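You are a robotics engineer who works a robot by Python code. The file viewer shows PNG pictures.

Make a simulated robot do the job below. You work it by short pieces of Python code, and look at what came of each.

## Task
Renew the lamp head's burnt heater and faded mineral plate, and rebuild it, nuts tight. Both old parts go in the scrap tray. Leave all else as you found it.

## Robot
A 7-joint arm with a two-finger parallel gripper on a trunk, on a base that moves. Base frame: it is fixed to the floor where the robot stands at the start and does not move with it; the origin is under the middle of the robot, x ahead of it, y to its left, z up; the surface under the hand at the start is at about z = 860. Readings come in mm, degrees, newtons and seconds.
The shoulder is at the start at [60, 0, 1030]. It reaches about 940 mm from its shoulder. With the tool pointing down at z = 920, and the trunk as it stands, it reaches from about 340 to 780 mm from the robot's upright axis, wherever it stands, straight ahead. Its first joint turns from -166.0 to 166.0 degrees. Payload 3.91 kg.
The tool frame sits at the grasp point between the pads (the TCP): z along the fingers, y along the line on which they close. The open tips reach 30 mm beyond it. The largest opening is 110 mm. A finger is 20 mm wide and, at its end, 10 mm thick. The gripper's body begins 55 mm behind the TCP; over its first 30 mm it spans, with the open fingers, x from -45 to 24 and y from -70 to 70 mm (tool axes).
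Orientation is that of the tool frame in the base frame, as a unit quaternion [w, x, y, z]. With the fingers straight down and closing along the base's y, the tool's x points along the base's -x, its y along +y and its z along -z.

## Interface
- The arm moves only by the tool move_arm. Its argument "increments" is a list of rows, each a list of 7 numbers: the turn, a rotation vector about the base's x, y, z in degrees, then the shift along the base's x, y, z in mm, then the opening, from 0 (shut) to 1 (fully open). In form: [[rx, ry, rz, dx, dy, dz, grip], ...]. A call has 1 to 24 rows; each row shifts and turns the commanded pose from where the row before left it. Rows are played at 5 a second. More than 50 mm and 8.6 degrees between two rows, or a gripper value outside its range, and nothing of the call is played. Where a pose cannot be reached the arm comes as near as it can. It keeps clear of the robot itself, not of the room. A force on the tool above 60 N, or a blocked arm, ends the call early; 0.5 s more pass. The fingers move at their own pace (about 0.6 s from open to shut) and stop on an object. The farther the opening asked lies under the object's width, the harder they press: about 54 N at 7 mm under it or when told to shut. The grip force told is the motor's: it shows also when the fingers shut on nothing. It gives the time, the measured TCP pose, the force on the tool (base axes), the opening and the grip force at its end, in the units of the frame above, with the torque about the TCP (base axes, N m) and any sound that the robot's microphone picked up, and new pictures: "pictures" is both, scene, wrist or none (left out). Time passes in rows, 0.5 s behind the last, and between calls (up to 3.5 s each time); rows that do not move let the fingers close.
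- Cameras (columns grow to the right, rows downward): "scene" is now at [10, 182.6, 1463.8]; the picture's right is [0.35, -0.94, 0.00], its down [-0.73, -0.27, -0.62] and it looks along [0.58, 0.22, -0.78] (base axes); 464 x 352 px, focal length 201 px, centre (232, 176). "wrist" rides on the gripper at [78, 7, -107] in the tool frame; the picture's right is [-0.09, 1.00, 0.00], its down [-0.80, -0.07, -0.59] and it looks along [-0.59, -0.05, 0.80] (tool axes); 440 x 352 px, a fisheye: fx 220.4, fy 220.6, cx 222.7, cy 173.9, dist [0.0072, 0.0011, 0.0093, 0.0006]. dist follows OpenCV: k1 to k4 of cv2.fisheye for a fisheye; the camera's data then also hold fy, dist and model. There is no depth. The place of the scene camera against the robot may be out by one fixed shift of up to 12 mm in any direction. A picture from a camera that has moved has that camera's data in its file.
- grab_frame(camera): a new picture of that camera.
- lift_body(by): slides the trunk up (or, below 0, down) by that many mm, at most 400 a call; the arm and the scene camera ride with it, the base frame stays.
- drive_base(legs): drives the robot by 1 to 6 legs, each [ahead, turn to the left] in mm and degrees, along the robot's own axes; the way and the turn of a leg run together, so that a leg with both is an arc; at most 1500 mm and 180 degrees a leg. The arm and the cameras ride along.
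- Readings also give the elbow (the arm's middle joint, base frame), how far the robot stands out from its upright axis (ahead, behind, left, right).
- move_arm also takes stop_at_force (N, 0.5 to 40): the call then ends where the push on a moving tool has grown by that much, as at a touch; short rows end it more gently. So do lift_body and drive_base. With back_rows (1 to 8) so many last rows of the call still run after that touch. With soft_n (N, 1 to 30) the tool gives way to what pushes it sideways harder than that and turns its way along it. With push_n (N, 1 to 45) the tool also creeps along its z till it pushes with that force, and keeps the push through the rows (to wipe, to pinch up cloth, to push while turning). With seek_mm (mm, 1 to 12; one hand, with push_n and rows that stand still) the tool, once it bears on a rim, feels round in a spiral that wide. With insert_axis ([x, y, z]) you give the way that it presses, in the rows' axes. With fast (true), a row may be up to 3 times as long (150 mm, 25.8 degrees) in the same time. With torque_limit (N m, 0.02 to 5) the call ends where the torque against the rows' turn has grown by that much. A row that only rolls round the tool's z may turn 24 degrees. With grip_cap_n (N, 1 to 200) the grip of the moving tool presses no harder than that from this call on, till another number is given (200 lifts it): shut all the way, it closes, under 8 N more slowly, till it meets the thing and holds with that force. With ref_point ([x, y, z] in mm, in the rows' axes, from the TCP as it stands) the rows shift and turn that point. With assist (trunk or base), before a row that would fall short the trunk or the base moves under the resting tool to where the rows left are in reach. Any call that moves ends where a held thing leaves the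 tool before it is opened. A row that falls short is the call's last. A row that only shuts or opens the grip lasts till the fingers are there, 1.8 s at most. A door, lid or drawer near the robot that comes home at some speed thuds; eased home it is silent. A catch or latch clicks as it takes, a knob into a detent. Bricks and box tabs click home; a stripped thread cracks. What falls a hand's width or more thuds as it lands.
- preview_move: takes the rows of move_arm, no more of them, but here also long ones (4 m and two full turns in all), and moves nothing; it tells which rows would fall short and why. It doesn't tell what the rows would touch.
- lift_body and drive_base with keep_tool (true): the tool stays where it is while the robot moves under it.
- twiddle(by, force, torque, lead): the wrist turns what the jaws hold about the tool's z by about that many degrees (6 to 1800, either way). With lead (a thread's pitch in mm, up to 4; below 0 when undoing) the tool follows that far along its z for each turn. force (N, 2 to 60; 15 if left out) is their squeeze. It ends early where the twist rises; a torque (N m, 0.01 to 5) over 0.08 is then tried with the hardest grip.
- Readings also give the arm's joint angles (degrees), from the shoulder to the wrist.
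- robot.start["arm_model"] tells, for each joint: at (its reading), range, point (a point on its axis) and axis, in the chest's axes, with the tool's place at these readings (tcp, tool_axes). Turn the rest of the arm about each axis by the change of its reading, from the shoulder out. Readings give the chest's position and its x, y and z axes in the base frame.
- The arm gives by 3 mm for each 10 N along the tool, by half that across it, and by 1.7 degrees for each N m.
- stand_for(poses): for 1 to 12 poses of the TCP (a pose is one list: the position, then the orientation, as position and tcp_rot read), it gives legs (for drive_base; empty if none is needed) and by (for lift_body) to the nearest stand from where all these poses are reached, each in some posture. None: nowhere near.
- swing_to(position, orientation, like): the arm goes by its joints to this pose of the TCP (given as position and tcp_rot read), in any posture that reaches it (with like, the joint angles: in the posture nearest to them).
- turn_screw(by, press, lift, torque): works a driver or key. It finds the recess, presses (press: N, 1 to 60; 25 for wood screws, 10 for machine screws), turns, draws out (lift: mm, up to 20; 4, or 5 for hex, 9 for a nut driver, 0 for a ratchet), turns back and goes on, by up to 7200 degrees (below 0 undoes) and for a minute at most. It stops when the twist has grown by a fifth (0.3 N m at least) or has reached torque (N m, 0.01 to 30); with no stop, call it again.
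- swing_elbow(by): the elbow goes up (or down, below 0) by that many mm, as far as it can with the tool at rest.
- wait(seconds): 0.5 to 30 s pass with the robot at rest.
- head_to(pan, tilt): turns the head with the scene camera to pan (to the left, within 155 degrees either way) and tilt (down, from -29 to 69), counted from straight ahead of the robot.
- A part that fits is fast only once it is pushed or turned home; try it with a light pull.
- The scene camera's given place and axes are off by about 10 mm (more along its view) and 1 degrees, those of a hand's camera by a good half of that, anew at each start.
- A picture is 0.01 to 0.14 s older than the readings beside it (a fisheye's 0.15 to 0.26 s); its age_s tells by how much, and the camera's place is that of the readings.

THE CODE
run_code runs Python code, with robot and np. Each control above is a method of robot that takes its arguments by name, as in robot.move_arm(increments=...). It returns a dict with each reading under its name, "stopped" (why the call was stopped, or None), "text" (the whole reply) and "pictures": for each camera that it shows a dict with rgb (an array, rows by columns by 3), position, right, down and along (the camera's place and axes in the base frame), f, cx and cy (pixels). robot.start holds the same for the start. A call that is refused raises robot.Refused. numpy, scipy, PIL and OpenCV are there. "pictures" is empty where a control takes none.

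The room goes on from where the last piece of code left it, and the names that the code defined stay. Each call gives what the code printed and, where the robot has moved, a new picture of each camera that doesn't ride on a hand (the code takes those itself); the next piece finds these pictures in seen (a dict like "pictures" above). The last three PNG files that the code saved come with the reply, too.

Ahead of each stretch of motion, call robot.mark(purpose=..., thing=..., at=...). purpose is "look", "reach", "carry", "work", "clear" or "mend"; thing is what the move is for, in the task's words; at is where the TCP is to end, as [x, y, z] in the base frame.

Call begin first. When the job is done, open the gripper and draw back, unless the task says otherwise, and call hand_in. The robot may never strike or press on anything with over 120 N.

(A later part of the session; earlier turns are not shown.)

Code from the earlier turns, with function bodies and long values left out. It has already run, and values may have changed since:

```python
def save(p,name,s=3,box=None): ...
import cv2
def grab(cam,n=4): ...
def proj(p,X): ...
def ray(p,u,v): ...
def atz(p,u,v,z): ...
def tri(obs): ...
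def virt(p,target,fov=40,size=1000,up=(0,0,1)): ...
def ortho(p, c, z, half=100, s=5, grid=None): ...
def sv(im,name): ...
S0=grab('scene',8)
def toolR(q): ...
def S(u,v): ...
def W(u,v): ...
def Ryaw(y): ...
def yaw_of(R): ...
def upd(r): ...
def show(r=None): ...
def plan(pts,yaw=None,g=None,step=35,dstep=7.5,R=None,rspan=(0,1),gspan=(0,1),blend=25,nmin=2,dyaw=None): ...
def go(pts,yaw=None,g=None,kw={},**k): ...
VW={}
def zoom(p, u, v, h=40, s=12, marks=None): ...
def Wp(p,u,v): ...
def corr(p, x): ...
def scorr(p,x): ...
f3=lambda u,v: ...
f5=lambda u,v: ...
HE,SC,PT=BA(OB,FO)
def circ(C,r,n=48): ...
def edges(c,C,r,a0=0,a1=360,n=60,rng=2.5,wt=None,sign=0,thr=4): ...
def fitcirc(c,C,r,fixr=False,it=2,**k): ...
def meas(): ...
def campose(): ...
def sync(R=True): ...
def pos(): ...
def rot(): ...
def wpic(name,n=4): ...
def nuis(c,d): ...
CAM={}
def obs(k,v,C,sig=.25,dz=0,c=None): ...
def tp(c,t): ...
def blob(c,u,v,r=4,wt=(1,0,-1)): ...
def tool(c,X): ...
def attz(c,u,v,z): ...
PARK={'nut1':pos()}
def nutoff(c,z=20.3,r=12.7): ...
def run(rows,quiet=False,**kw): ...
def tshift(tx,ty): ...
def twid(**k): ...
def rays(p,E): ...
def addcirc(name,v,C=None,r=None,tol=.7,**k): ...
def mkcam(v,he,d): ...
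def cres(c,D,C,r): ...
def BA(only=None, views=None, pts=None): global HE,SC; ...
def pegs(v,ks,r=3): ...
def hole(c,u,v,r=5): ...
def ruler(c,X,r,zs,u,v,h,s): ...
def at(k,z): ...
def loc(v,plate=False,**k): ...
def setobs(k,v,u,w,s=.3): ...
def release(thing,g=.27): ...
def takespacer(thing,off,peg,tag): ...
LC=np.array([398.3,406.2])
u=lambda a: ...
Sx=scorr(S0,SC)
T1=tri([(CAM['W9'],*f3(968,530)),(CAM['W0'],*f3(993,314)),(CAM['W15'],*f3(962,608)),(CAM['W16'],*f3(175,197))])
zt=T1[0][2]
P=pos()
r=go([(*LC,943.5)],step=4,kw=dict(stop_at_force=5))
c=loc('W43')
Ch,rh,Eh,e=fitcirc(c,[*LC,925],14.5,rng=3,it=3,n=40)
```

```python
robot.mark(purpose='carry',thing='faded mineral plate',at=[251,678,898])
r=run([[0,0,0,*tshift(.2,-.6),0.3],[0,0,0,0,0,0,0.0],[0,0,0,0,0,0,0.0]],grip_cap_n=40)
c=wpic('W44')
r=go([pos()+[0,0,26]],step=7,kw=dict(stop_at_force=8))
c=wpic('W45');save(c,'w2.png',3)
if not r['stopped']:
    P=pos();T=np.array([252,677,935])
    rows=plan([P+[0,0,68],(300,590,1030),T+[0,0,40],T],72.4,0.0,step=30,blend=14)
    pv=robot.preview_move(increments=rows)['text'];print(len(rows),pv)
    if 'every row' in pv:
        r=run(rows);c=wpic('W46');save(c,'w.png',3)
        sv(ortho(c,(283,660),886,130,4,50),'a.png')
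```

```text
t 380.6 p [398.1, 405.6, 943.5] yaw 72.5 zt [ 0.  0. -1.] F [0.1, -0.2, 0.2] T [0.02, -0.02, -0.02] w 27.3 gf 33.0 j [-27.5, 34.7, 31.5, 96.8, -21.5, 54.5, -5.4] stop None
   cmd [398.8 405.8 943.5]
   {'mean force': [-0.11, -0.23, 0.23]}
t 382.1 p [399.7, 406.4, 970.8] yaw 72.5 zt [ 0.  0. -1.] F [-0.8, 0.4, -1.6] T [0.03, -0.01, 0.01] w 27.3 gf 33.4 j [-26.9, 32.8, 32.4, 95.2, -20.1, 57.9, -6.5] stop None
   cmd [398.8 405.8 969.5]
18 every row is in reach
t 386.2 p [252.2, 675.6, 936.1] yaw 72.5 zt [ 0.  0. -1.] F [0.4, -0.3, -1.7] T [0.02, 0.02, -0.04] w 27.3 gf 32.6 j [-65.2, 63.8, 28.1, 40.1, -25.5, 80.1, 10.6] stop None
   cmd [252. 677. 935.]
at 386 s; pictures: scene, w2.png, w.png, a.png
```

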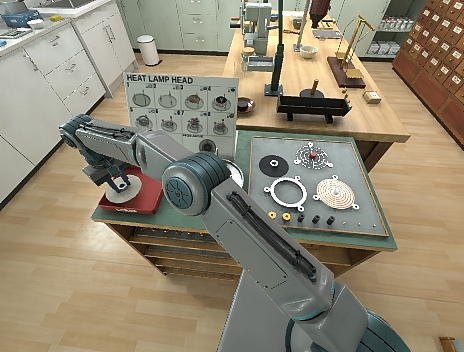

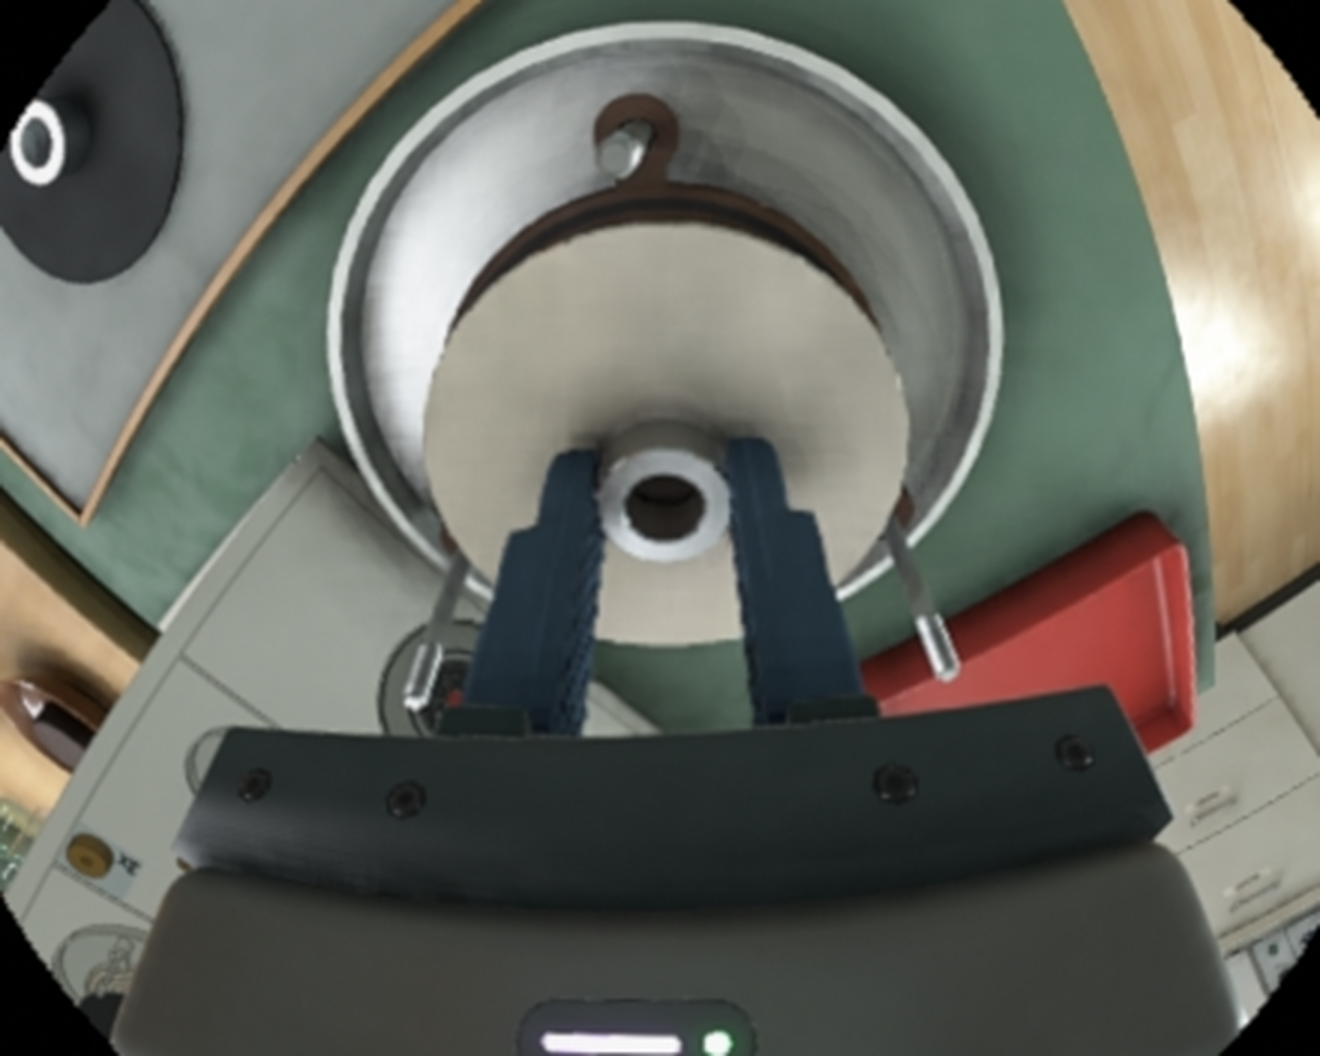

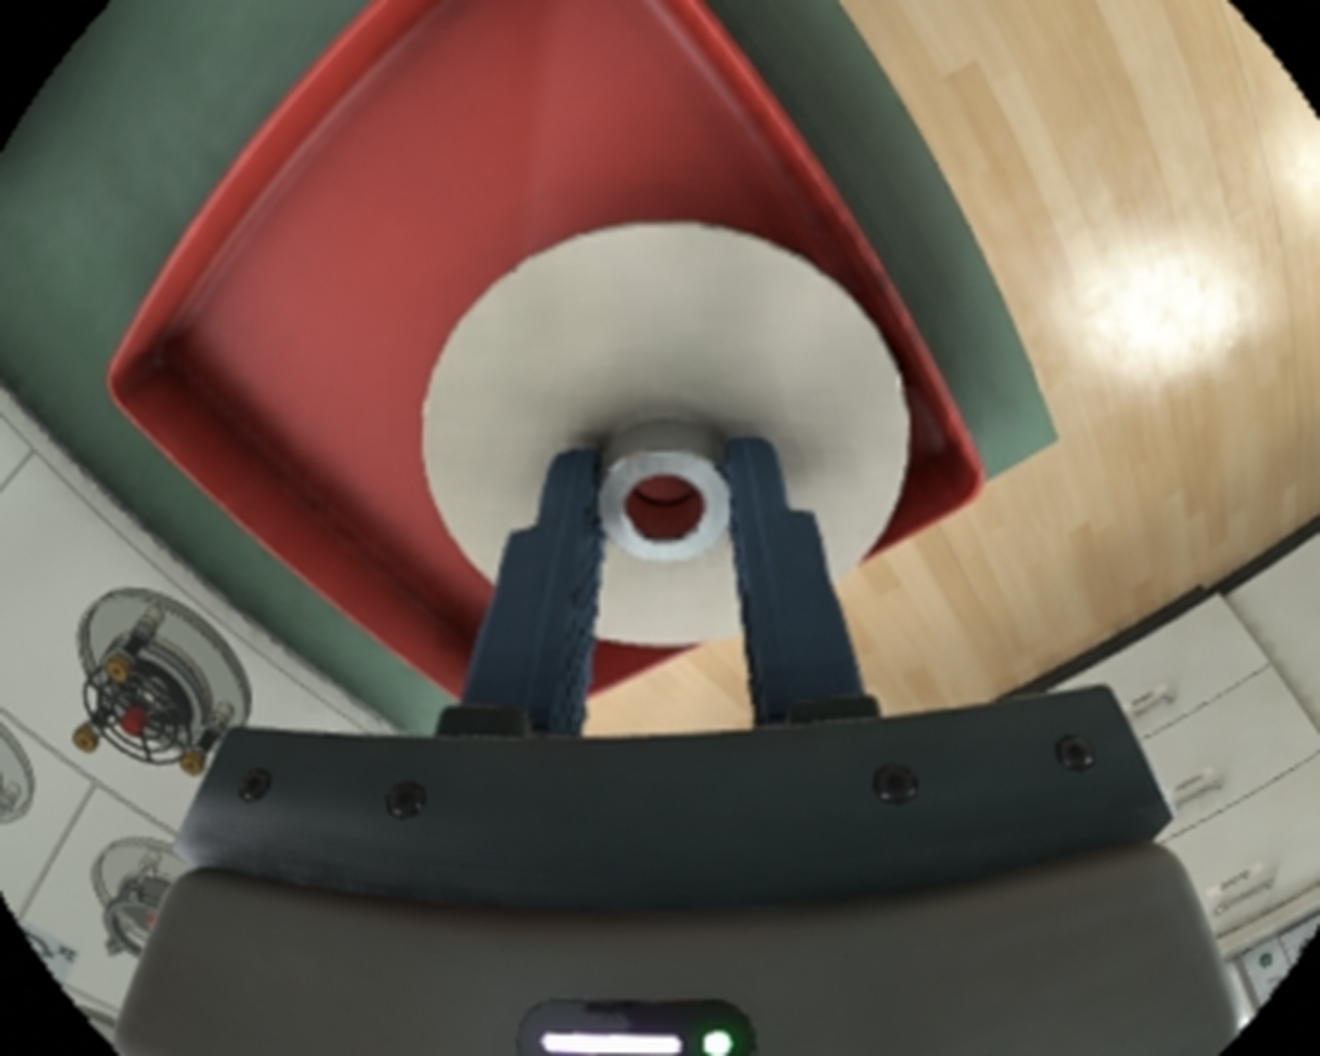

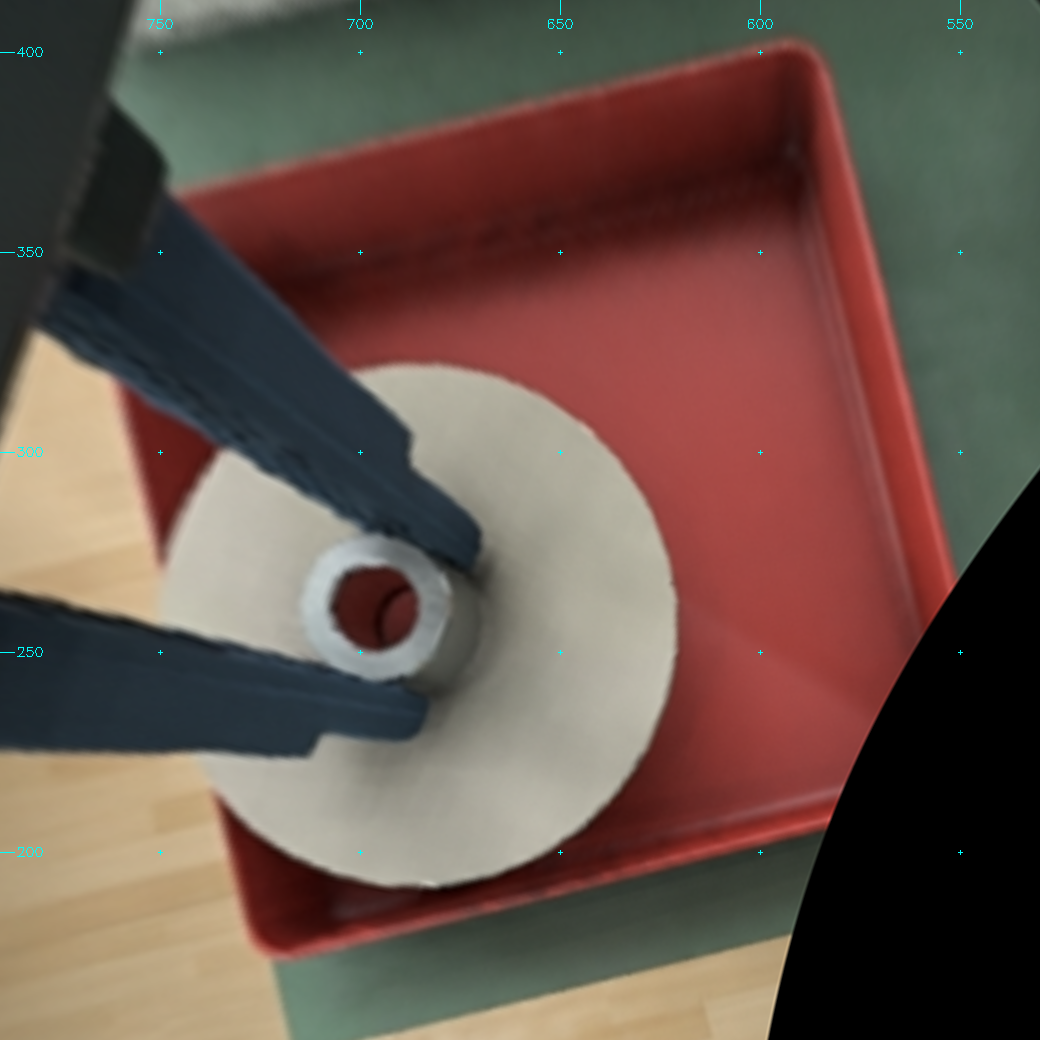

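```python
P=pos()+[1.5,.3,0]
r=go([P+[0,0,-10],P+[0,0,-45]],step=6,blend=6,kw=dict(stop_at_force=4))
c=wpic('W47');save(c,'w.png',3)
```

```text
t 388.6 p [252.6, 676.7, 899.5] yaw 72.6 zt [ 0.  0. -1.] F [-0.9, 0.9, -2.3] T [-0.05, 0.04, -0.03] w 27.3 gf 33.3 j [-64.1, 65.9, 30.0, 42.5, -28.0, 76.5, 11.8] stop stopped in row 10: the force on the tool changed by as much as was asked; the commanded pose now lies on the row's line, as far along as the tool got
   cmd [253.5 677.3 899. ]
at 389 s; pictures: scene, w.png
```

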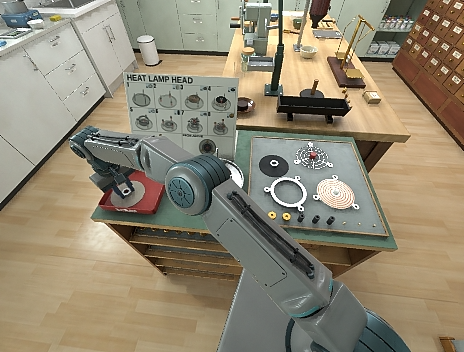

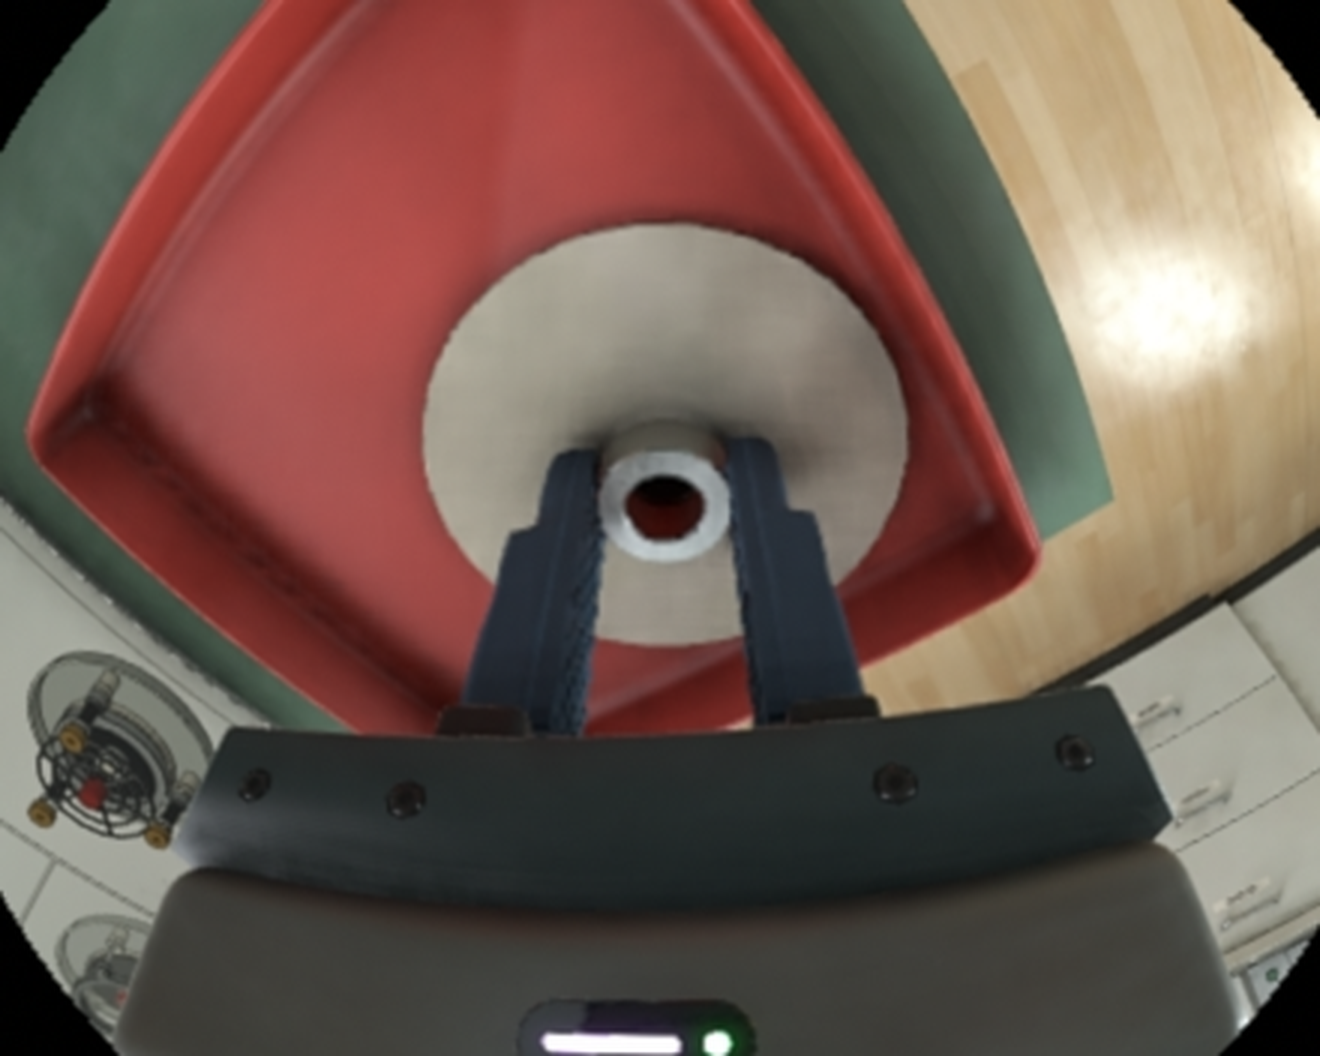

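```python
robot.mark(purpose='clear',thing='faded mineral plate',at=[253,677,940])
run([[0,0,0,0,0,-.8,0.0],[0,0,0,0,0,0,.36],[0,0,0,0,0,0,.36]],quiet=True);PARK['oldplate']=pos()
robot.mark(purpose='reach',thing='burnt heater',at=[398,406,942])
P=pos()
r=go([P+[0,0,50],(310,560,1030),(*LC,1030),(*LC,952)],132.4,0.29,step=32,gspan=(.15,.7),rspan=(.1,.8))
r=go([(*LC,942)],step=4,kw=dict(stop_at_force=5))
c=wpic('W48');c=loc('W48');save(c,'w.png',3)
print(tool(c,[*LC,926]));sv(zoom(c,220,165,45,10,np.vstack([proj(c,circ([*LC,926],7.5,24)),proj(c,circ([*LC,908],7.5,24))])),'a.png')
```

```text
t 393.6 p [397.6, 406.2, 950.6] yaw 132.4 zt [ 0.001  0.002 -1.   ] F [0.2, -0.7, 0.1] T [0.02, -0.03, 0.04] w 32.6 gf 0.3 j [-18.9, 38.0, 44.9, 96.5, -30.7, 58.4, -58.1] stop None
   cmd [398.3 406.2 952. ]
t 394.7 p [397.8, 405.4, 941.4] yaw 132.4 zt [ 0.001  0.002 -1.   ] F [-0.6, -0.4, 0.0] T [-0.01, -0.01, -0.04] w 32.6 gf 0.2 j [-19.0, 38.7, 44.4, 97.0, -31.3, 57.3, -57.8] stop None
   cmd [398.3 406.2 942. ]
rim 115 0.11
W48 [397.8 405.8 942.1] [0.3 0.3 0.2] read [398.  406.6 941.4] cmd [398.3 406.2 942. ] [-0.0008  0.0022 -1.    ] yaw 132.32
{}
[ 0.05315118 -0.59428327 16.12427529]
at 395 s; pictures: scene, w.png, a.png
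```

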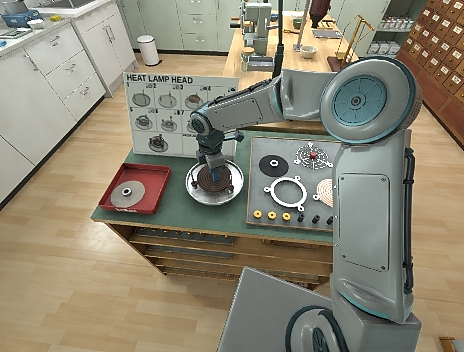

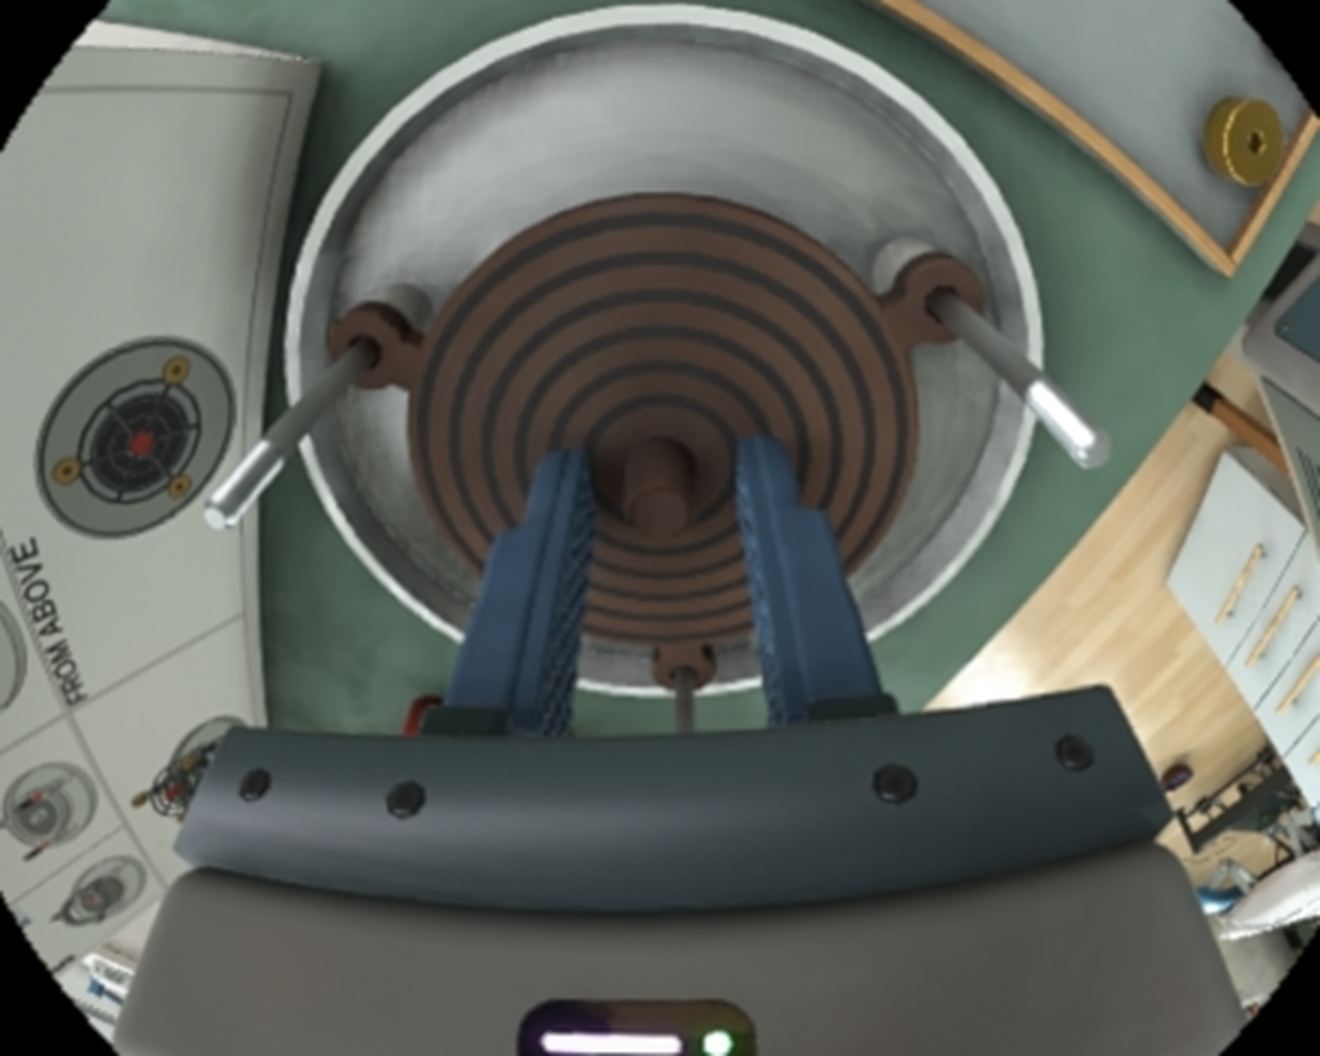

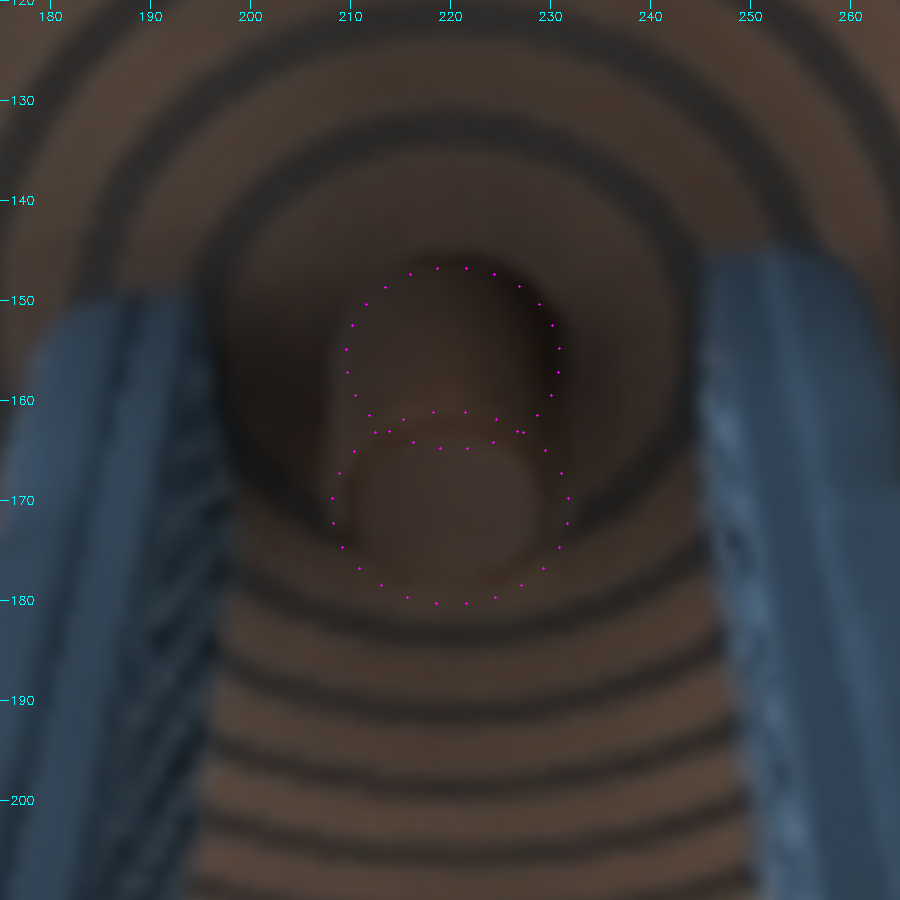

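```python
robot.mark(purpose='carry',thing='burnt heater',at=[318,638,910])
r=run([[0,0,0,*tshift(.1,-.8),0.2],[0,0,0,0,0,0,0.0],[0,0,0,0,0,0,0.0]],grip_cap_n=200)
c=wpic('W49');HEAT_ON=pos()
r=go([pos()+[0,0,84]],step=8,kw=dict(stop_at_force=9))
c=wpic('W50');save(c,'w.png',3)
c=loc('W49');c=loc('W50')
# tray geometry from the two views over it
c=corr(VW['W47'],HE);sv(ortho(c,(283,660),886,130,4,50),'a.png');sv(ortho(c,(283,660),864,130,4,50),'b.png');print(c['P'])
```

```text
t 395.9 p [397.8, 405.7, 941.2] yaw 132.2 zt [ 0.001  0.002 -1.   ] F [0.1, -0.5, 0.0] T [-0.05, -0.07, 0.04] w 15.0 gf 54.3 j [-19.1, 38.7, 44.3, 96.9, -31.3, 57.3, -57.8] stop None
   cmd [399.  406.7 942. ]
   {'mean force': [0.03, -0.63, 0.65]}
t 399.9 p [398.2, 406.3, 1025.7] yaw 132.4 zt [ 0. -0. -1.] F [1.2, -0.1, -1.8] T [0.0, 0.0, -0.01] w 15.0 gf 54.0 j [-17.2, 33.1, 47.9, 91.0, -26.0, 67.5, -61.9] stop None
   cmd [ 399.   406.7 1026. ]
rim 116 0.13
W49 [398.3 405.8 941. ] [0.3 0.3 0.2] read [398.  406.9 941.2] cmd [399.  406.7 942. ] [-0.0003  0.0013 -1.    ] yaw 132.31
{}
rim 77 0.16
W50 [ 398.5  406.6 1025.1] [0.5 0.5 0.4] read [ 398.4  407.  1025.4] cmd [ 399.   406.7 1026. ] [ 0.0004 -0.0011 -1.    ] yaw 132.35
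{}
[252.23331906 676.74783939 899.26705085]
at 400 s; pictures: scene, w.png, a.png, b.png
```

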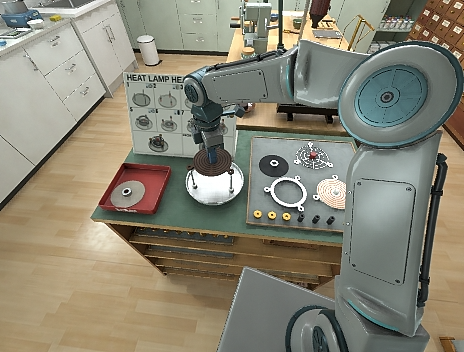

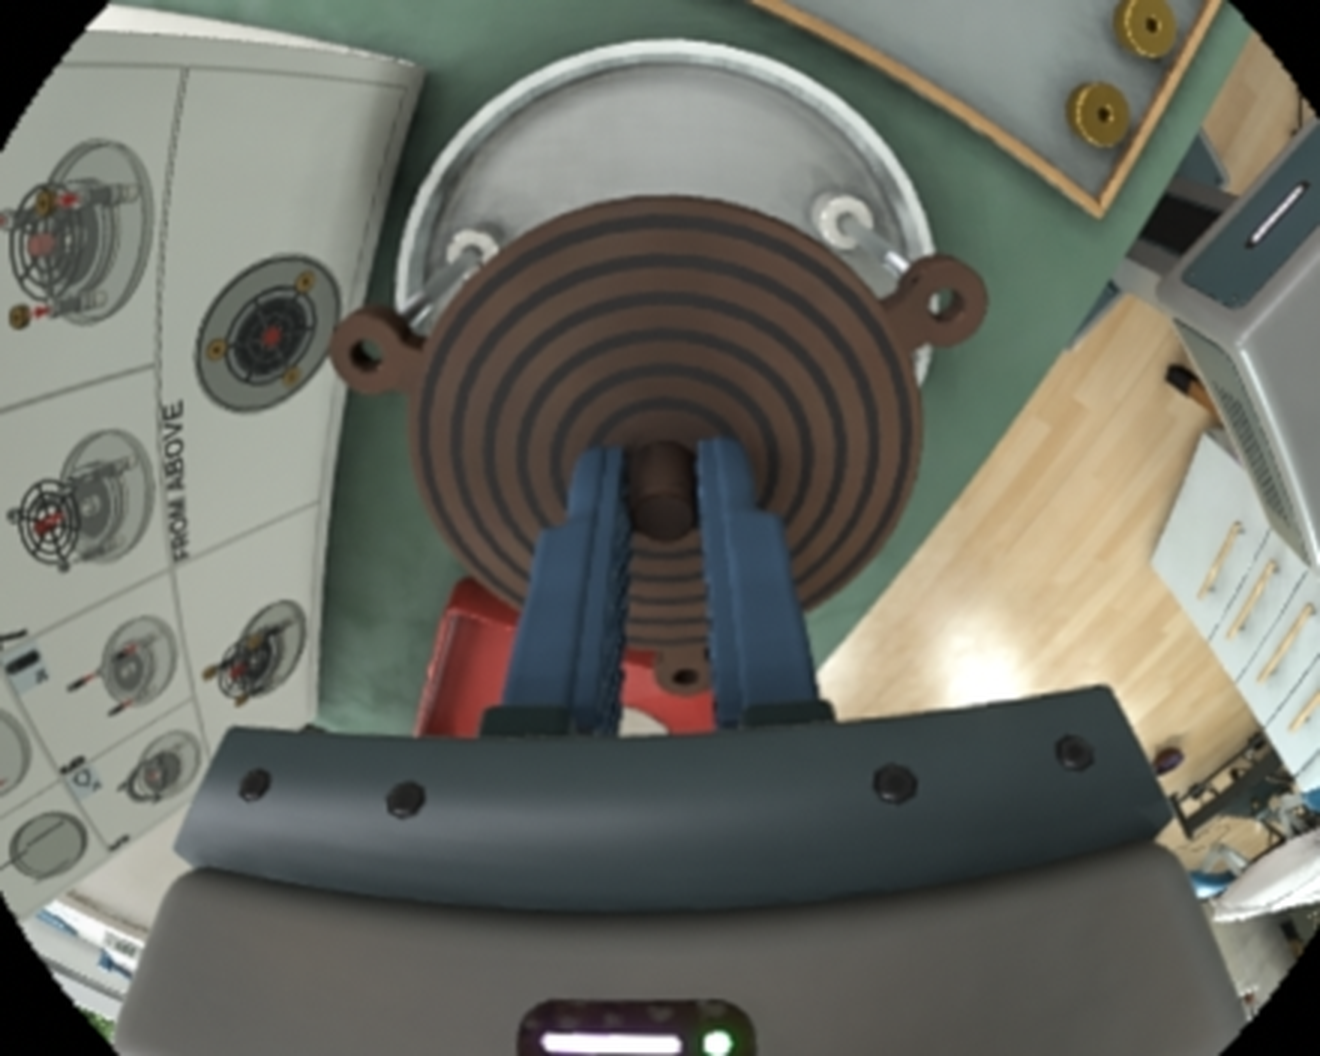

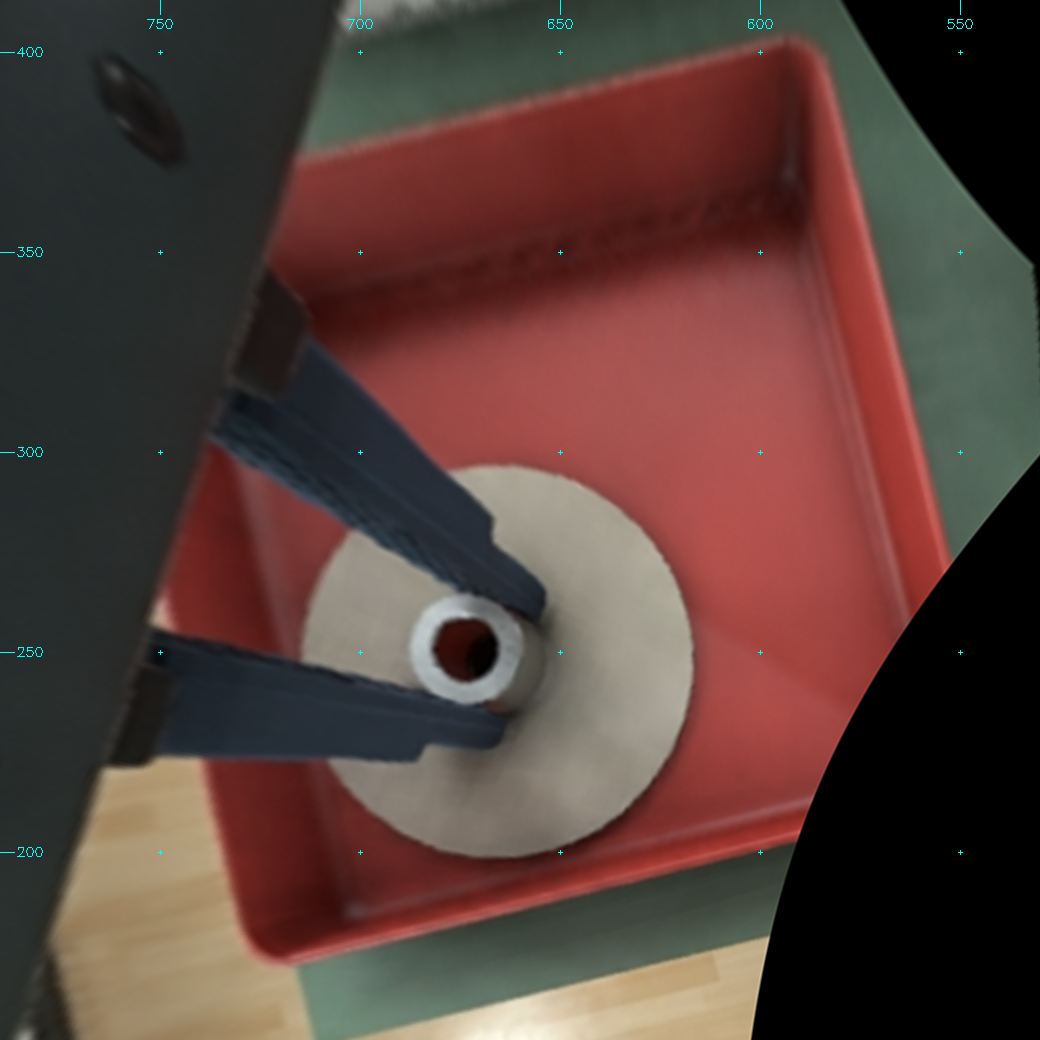

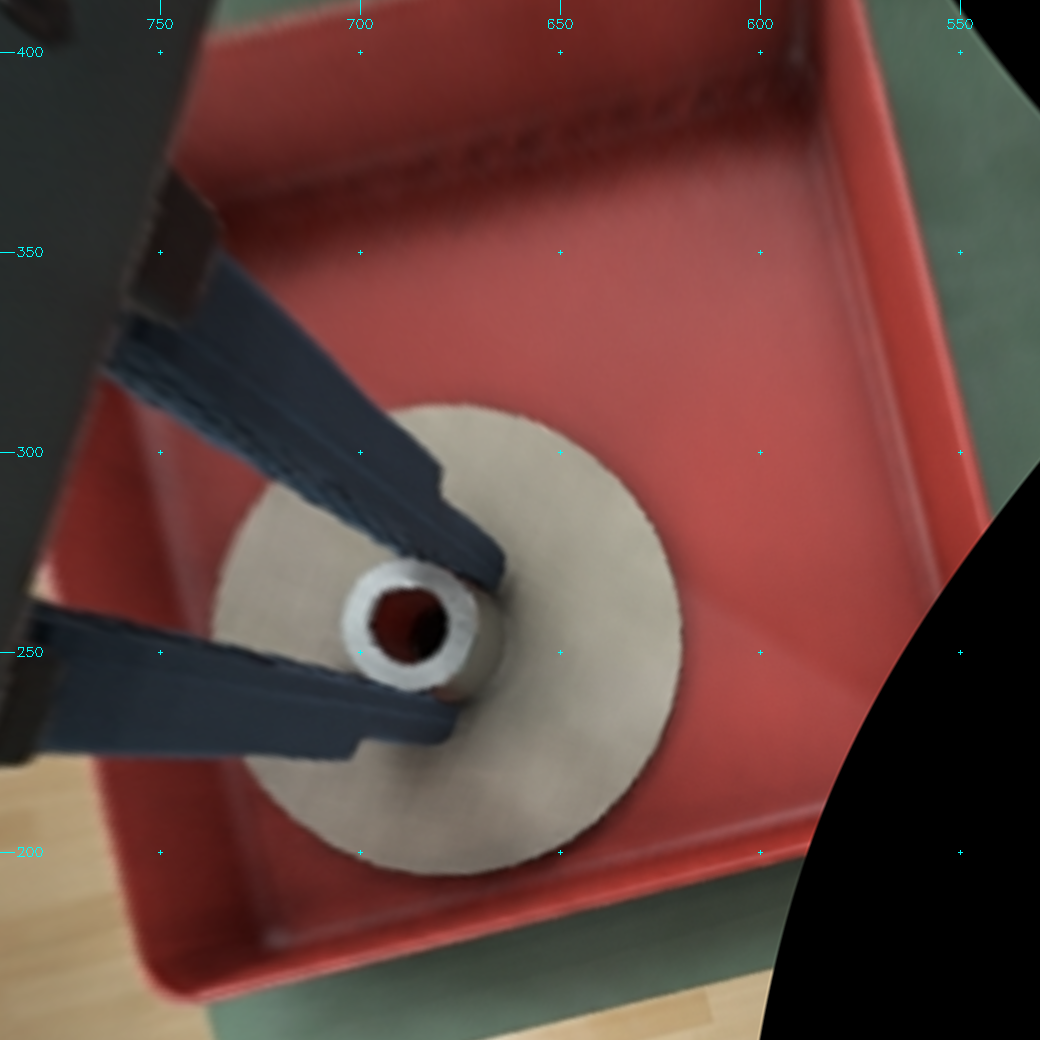

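```python
P=pos();T=np.array([320.5,636,940])
rows=plan([P+[0,0,10],(335,590,1030),T+[0,0,40],T],88.7,0.0,step=28,rspan=(.15,.75),blend=16)
r=run(rows);c=wpic('W51');save(c,'w.png',3)
print(c['P'])
im=ortho(c,(283,660),886,130,4,50)
def drawc(im,cc,half,s,X,r): cv2.circle(im,(int((cc[1]+half-X[1])*s),int((cc[0]+half-X[0])*s)),int(r*s),(0,255,0),1)
drawc(im,(283,660),130,4,c['P'],62)
for a in(-31,89,209): drawc(im,(283,660),130,4,c['P'][:2]+74*u(a),10)
sv(im,'a.png')
```

```text
t 403.3 p [319.5, 636.0, 940.4] yaw 88.9 zt [-0.004  0.004 -1.   ] F [0.1, 0.0, -2.1] T [0.01, 0.0, 0.0] w 15.0 gf 53.9 j [-55.2, 60.1, 32.5, 48.8, -28.3, 77.1, -9.2] stop None
   cmd [320.5 636.  940. ]
[320.36789552 635.71440804 939.61583938]
at 403 s; pictures: scene, w.png, a.png
```

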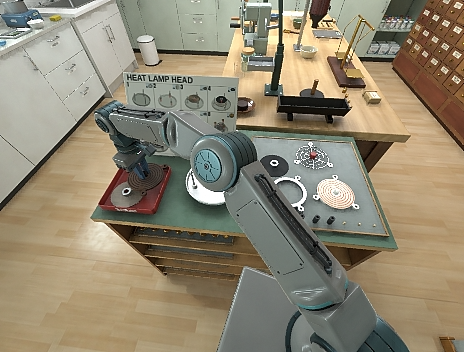

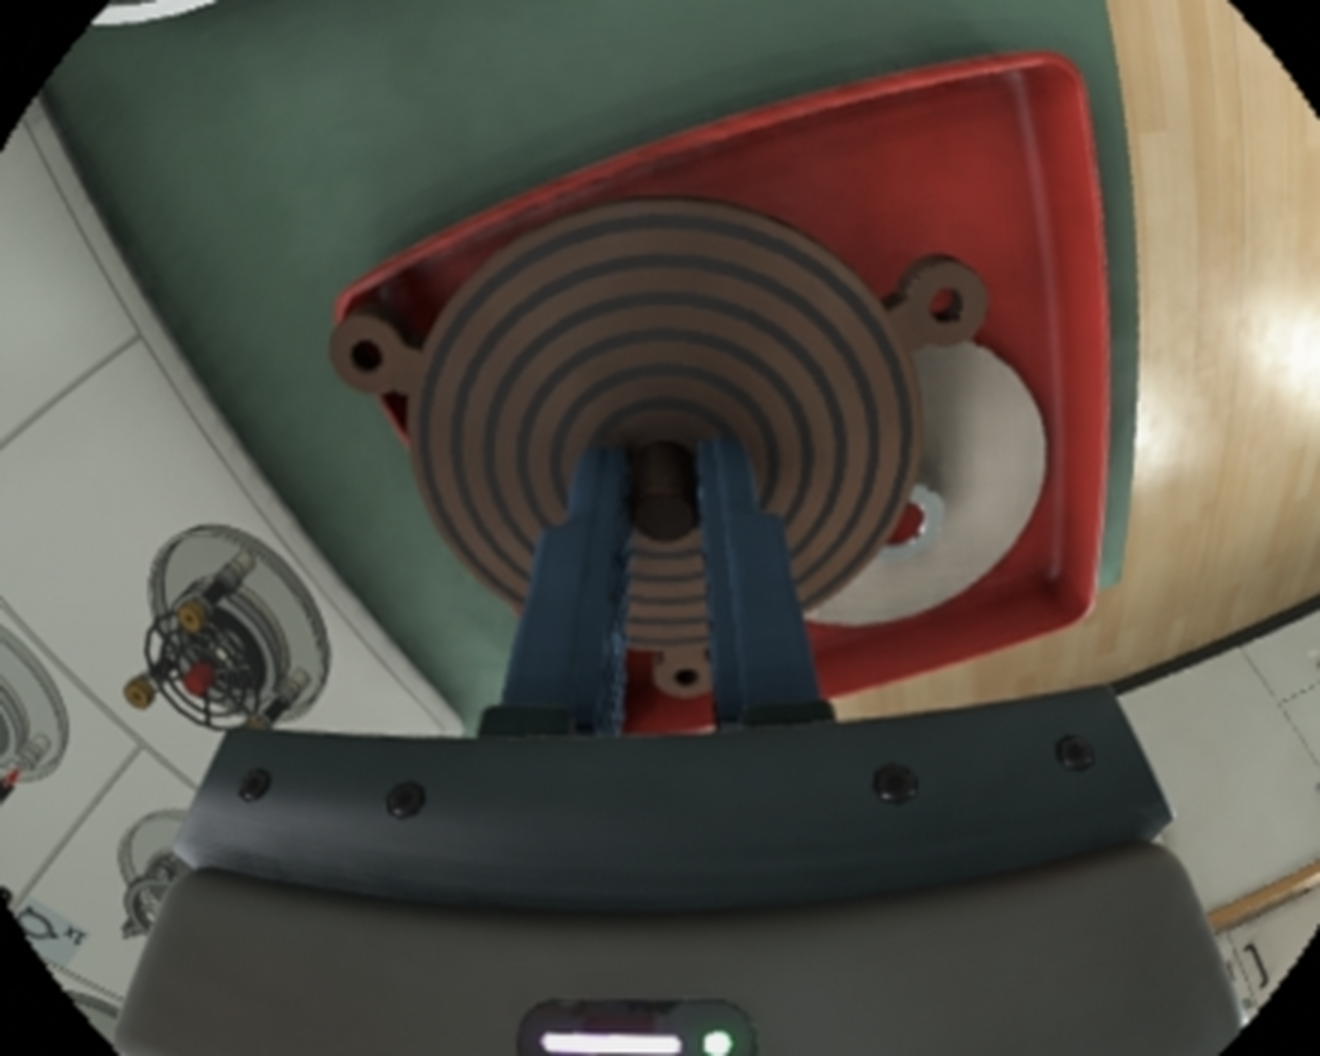

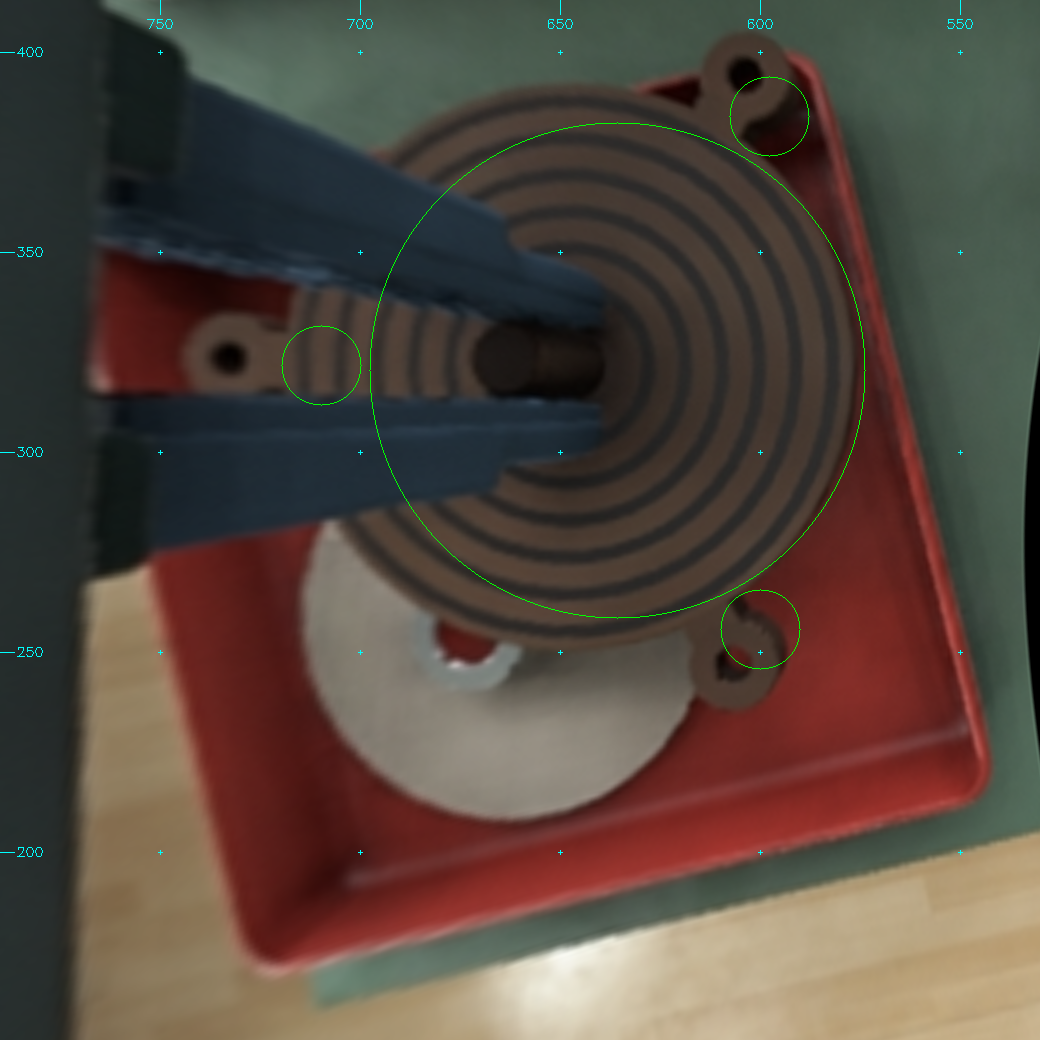

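```python
C,rr,E,e=fitcirc(c,[253.5,678,866],58.3,rng=4,it=3,wt=(0,1,1),sign=-1,a0=100,a1=250);print(C,rr,e)
Ch,rh,E2,e=fitcirc(c,tp(c,[0,0,33.5]),62,rng=3,it=3,n=90);print(Ch,rh,e,tool(c,Ch))
print(np.linalg.norm(C[:2]-Ch[:2])-rh-14.6)
T=np.array([0.971,0.239,0]);D=np.array([-0.239,0.971,0])
for nm,uv in dict(far=(395,425),right1=(500,205),right2=(800,97),near=(1108,300)).items():
    X=atz(c,*f3(*uv),886);print(nm,((X-Ch)@T).round(1),((X-Ch)@D).round(1))
sv(zoom(c,135,120,40,12),'a.png')
```

```text
[252.41828397 677.91743992 866.        ] 57.68668870253678 0.1270724499870184
[320.21709821 635.35553591 906.11606179] 61.33651829640383 0.23299421385149088 [ 0.42973798  0.04147993 33.49925719]
4.1146833524925075
far 67.6 -27.4
right1 14.7 -67.7
right2 -55.7 -67.9
near -126.3 -0.3
at 403 s; pictures: a.png
```

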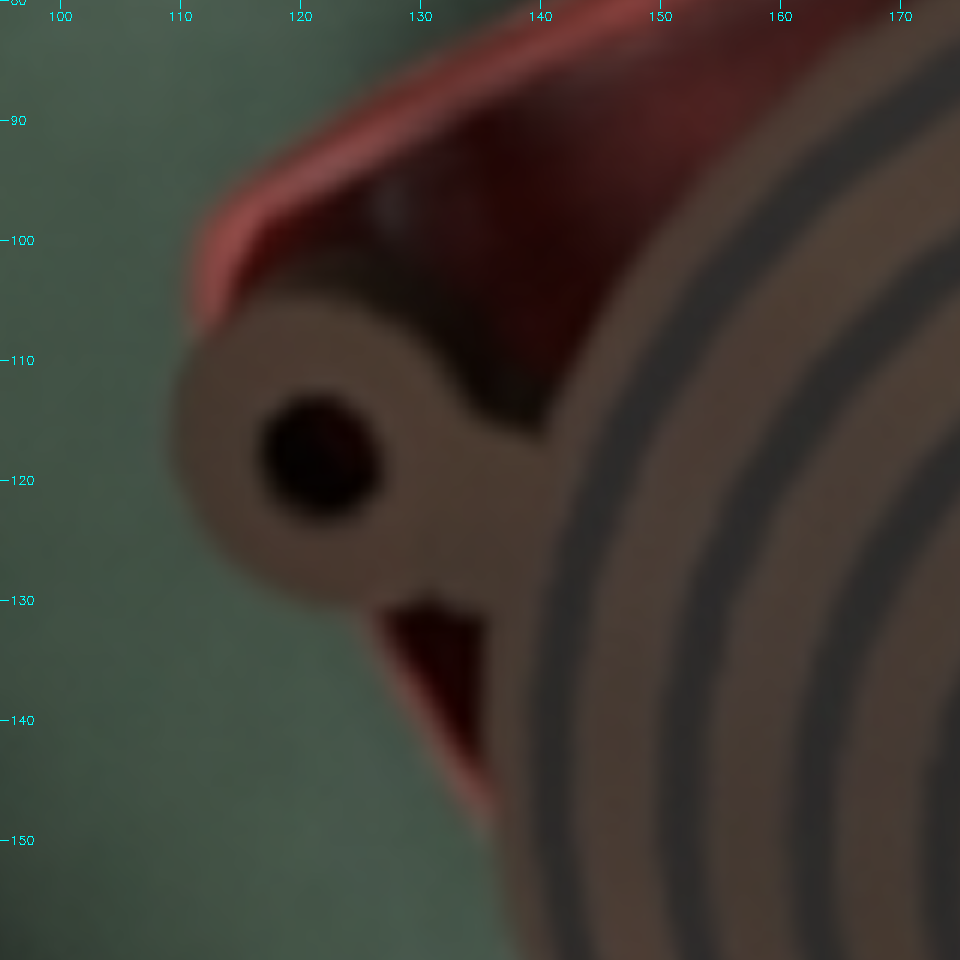

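```python
P=pos()-.7*T+.7*D
r=go([P+[0,0,-8],P+[0,0,-42]],step=6,blend=6,kw=dict(stop_at_force=4))
c=wpic('W52');save(c,'w.png',3)
# new heater's place from the views at the pegs
for v in('W31','W34','W35','W40'):
    cc=CAM.get(v) or corr(VW[v],HE)
    C,rr,E,e=fitcirc(cc,[498,-8,871],61.5,rng=6,it=4,n=90,wt=(1,1,1),sign=-1);print(v,C.round(1),round(rr,1),round(e,2),len(E))
cc=CAM['W34'];print(atz(cc,*hole(cc,42,13,3),871),PT['ear'],atz(cc,*f3(287,141),889))
```

```text
t 405.5 p [319.6, 636.2, 908.6] yaw 88.9 zt [-0.004  0.004 -1.   ] F [0.9, 0.5, -0.8] T [0.03, 0.0, 0.01] w 15.0 gf 54.0 j [-55.2, 61.8, 31.7, 50.6, -28.6, 73.7, -8.7] stop stopped in row 8: the force on the tool changed by as much as was asked; the commanded pose now lies on the row's line, as far along as the tool got
   cmd [319.7 636.5 908.4]
W31 [500.8  -6.3 871. ] 62.0 0.16 74
W34 [501.   -5.9 871. ] 62.0 0.12 73
W35 [500.7  -3.3 871. ] 62.7 0.13 71
W40 [500.2  -4.5 871. ] 62.3 0.16 51
[575.01240007  -1.49525245 871.        ] [460.65023157  55.9310885  870.86751056] [501.01626157  -5.10016368 889.        ]
at 406 s; pictures: scene, w.png
```

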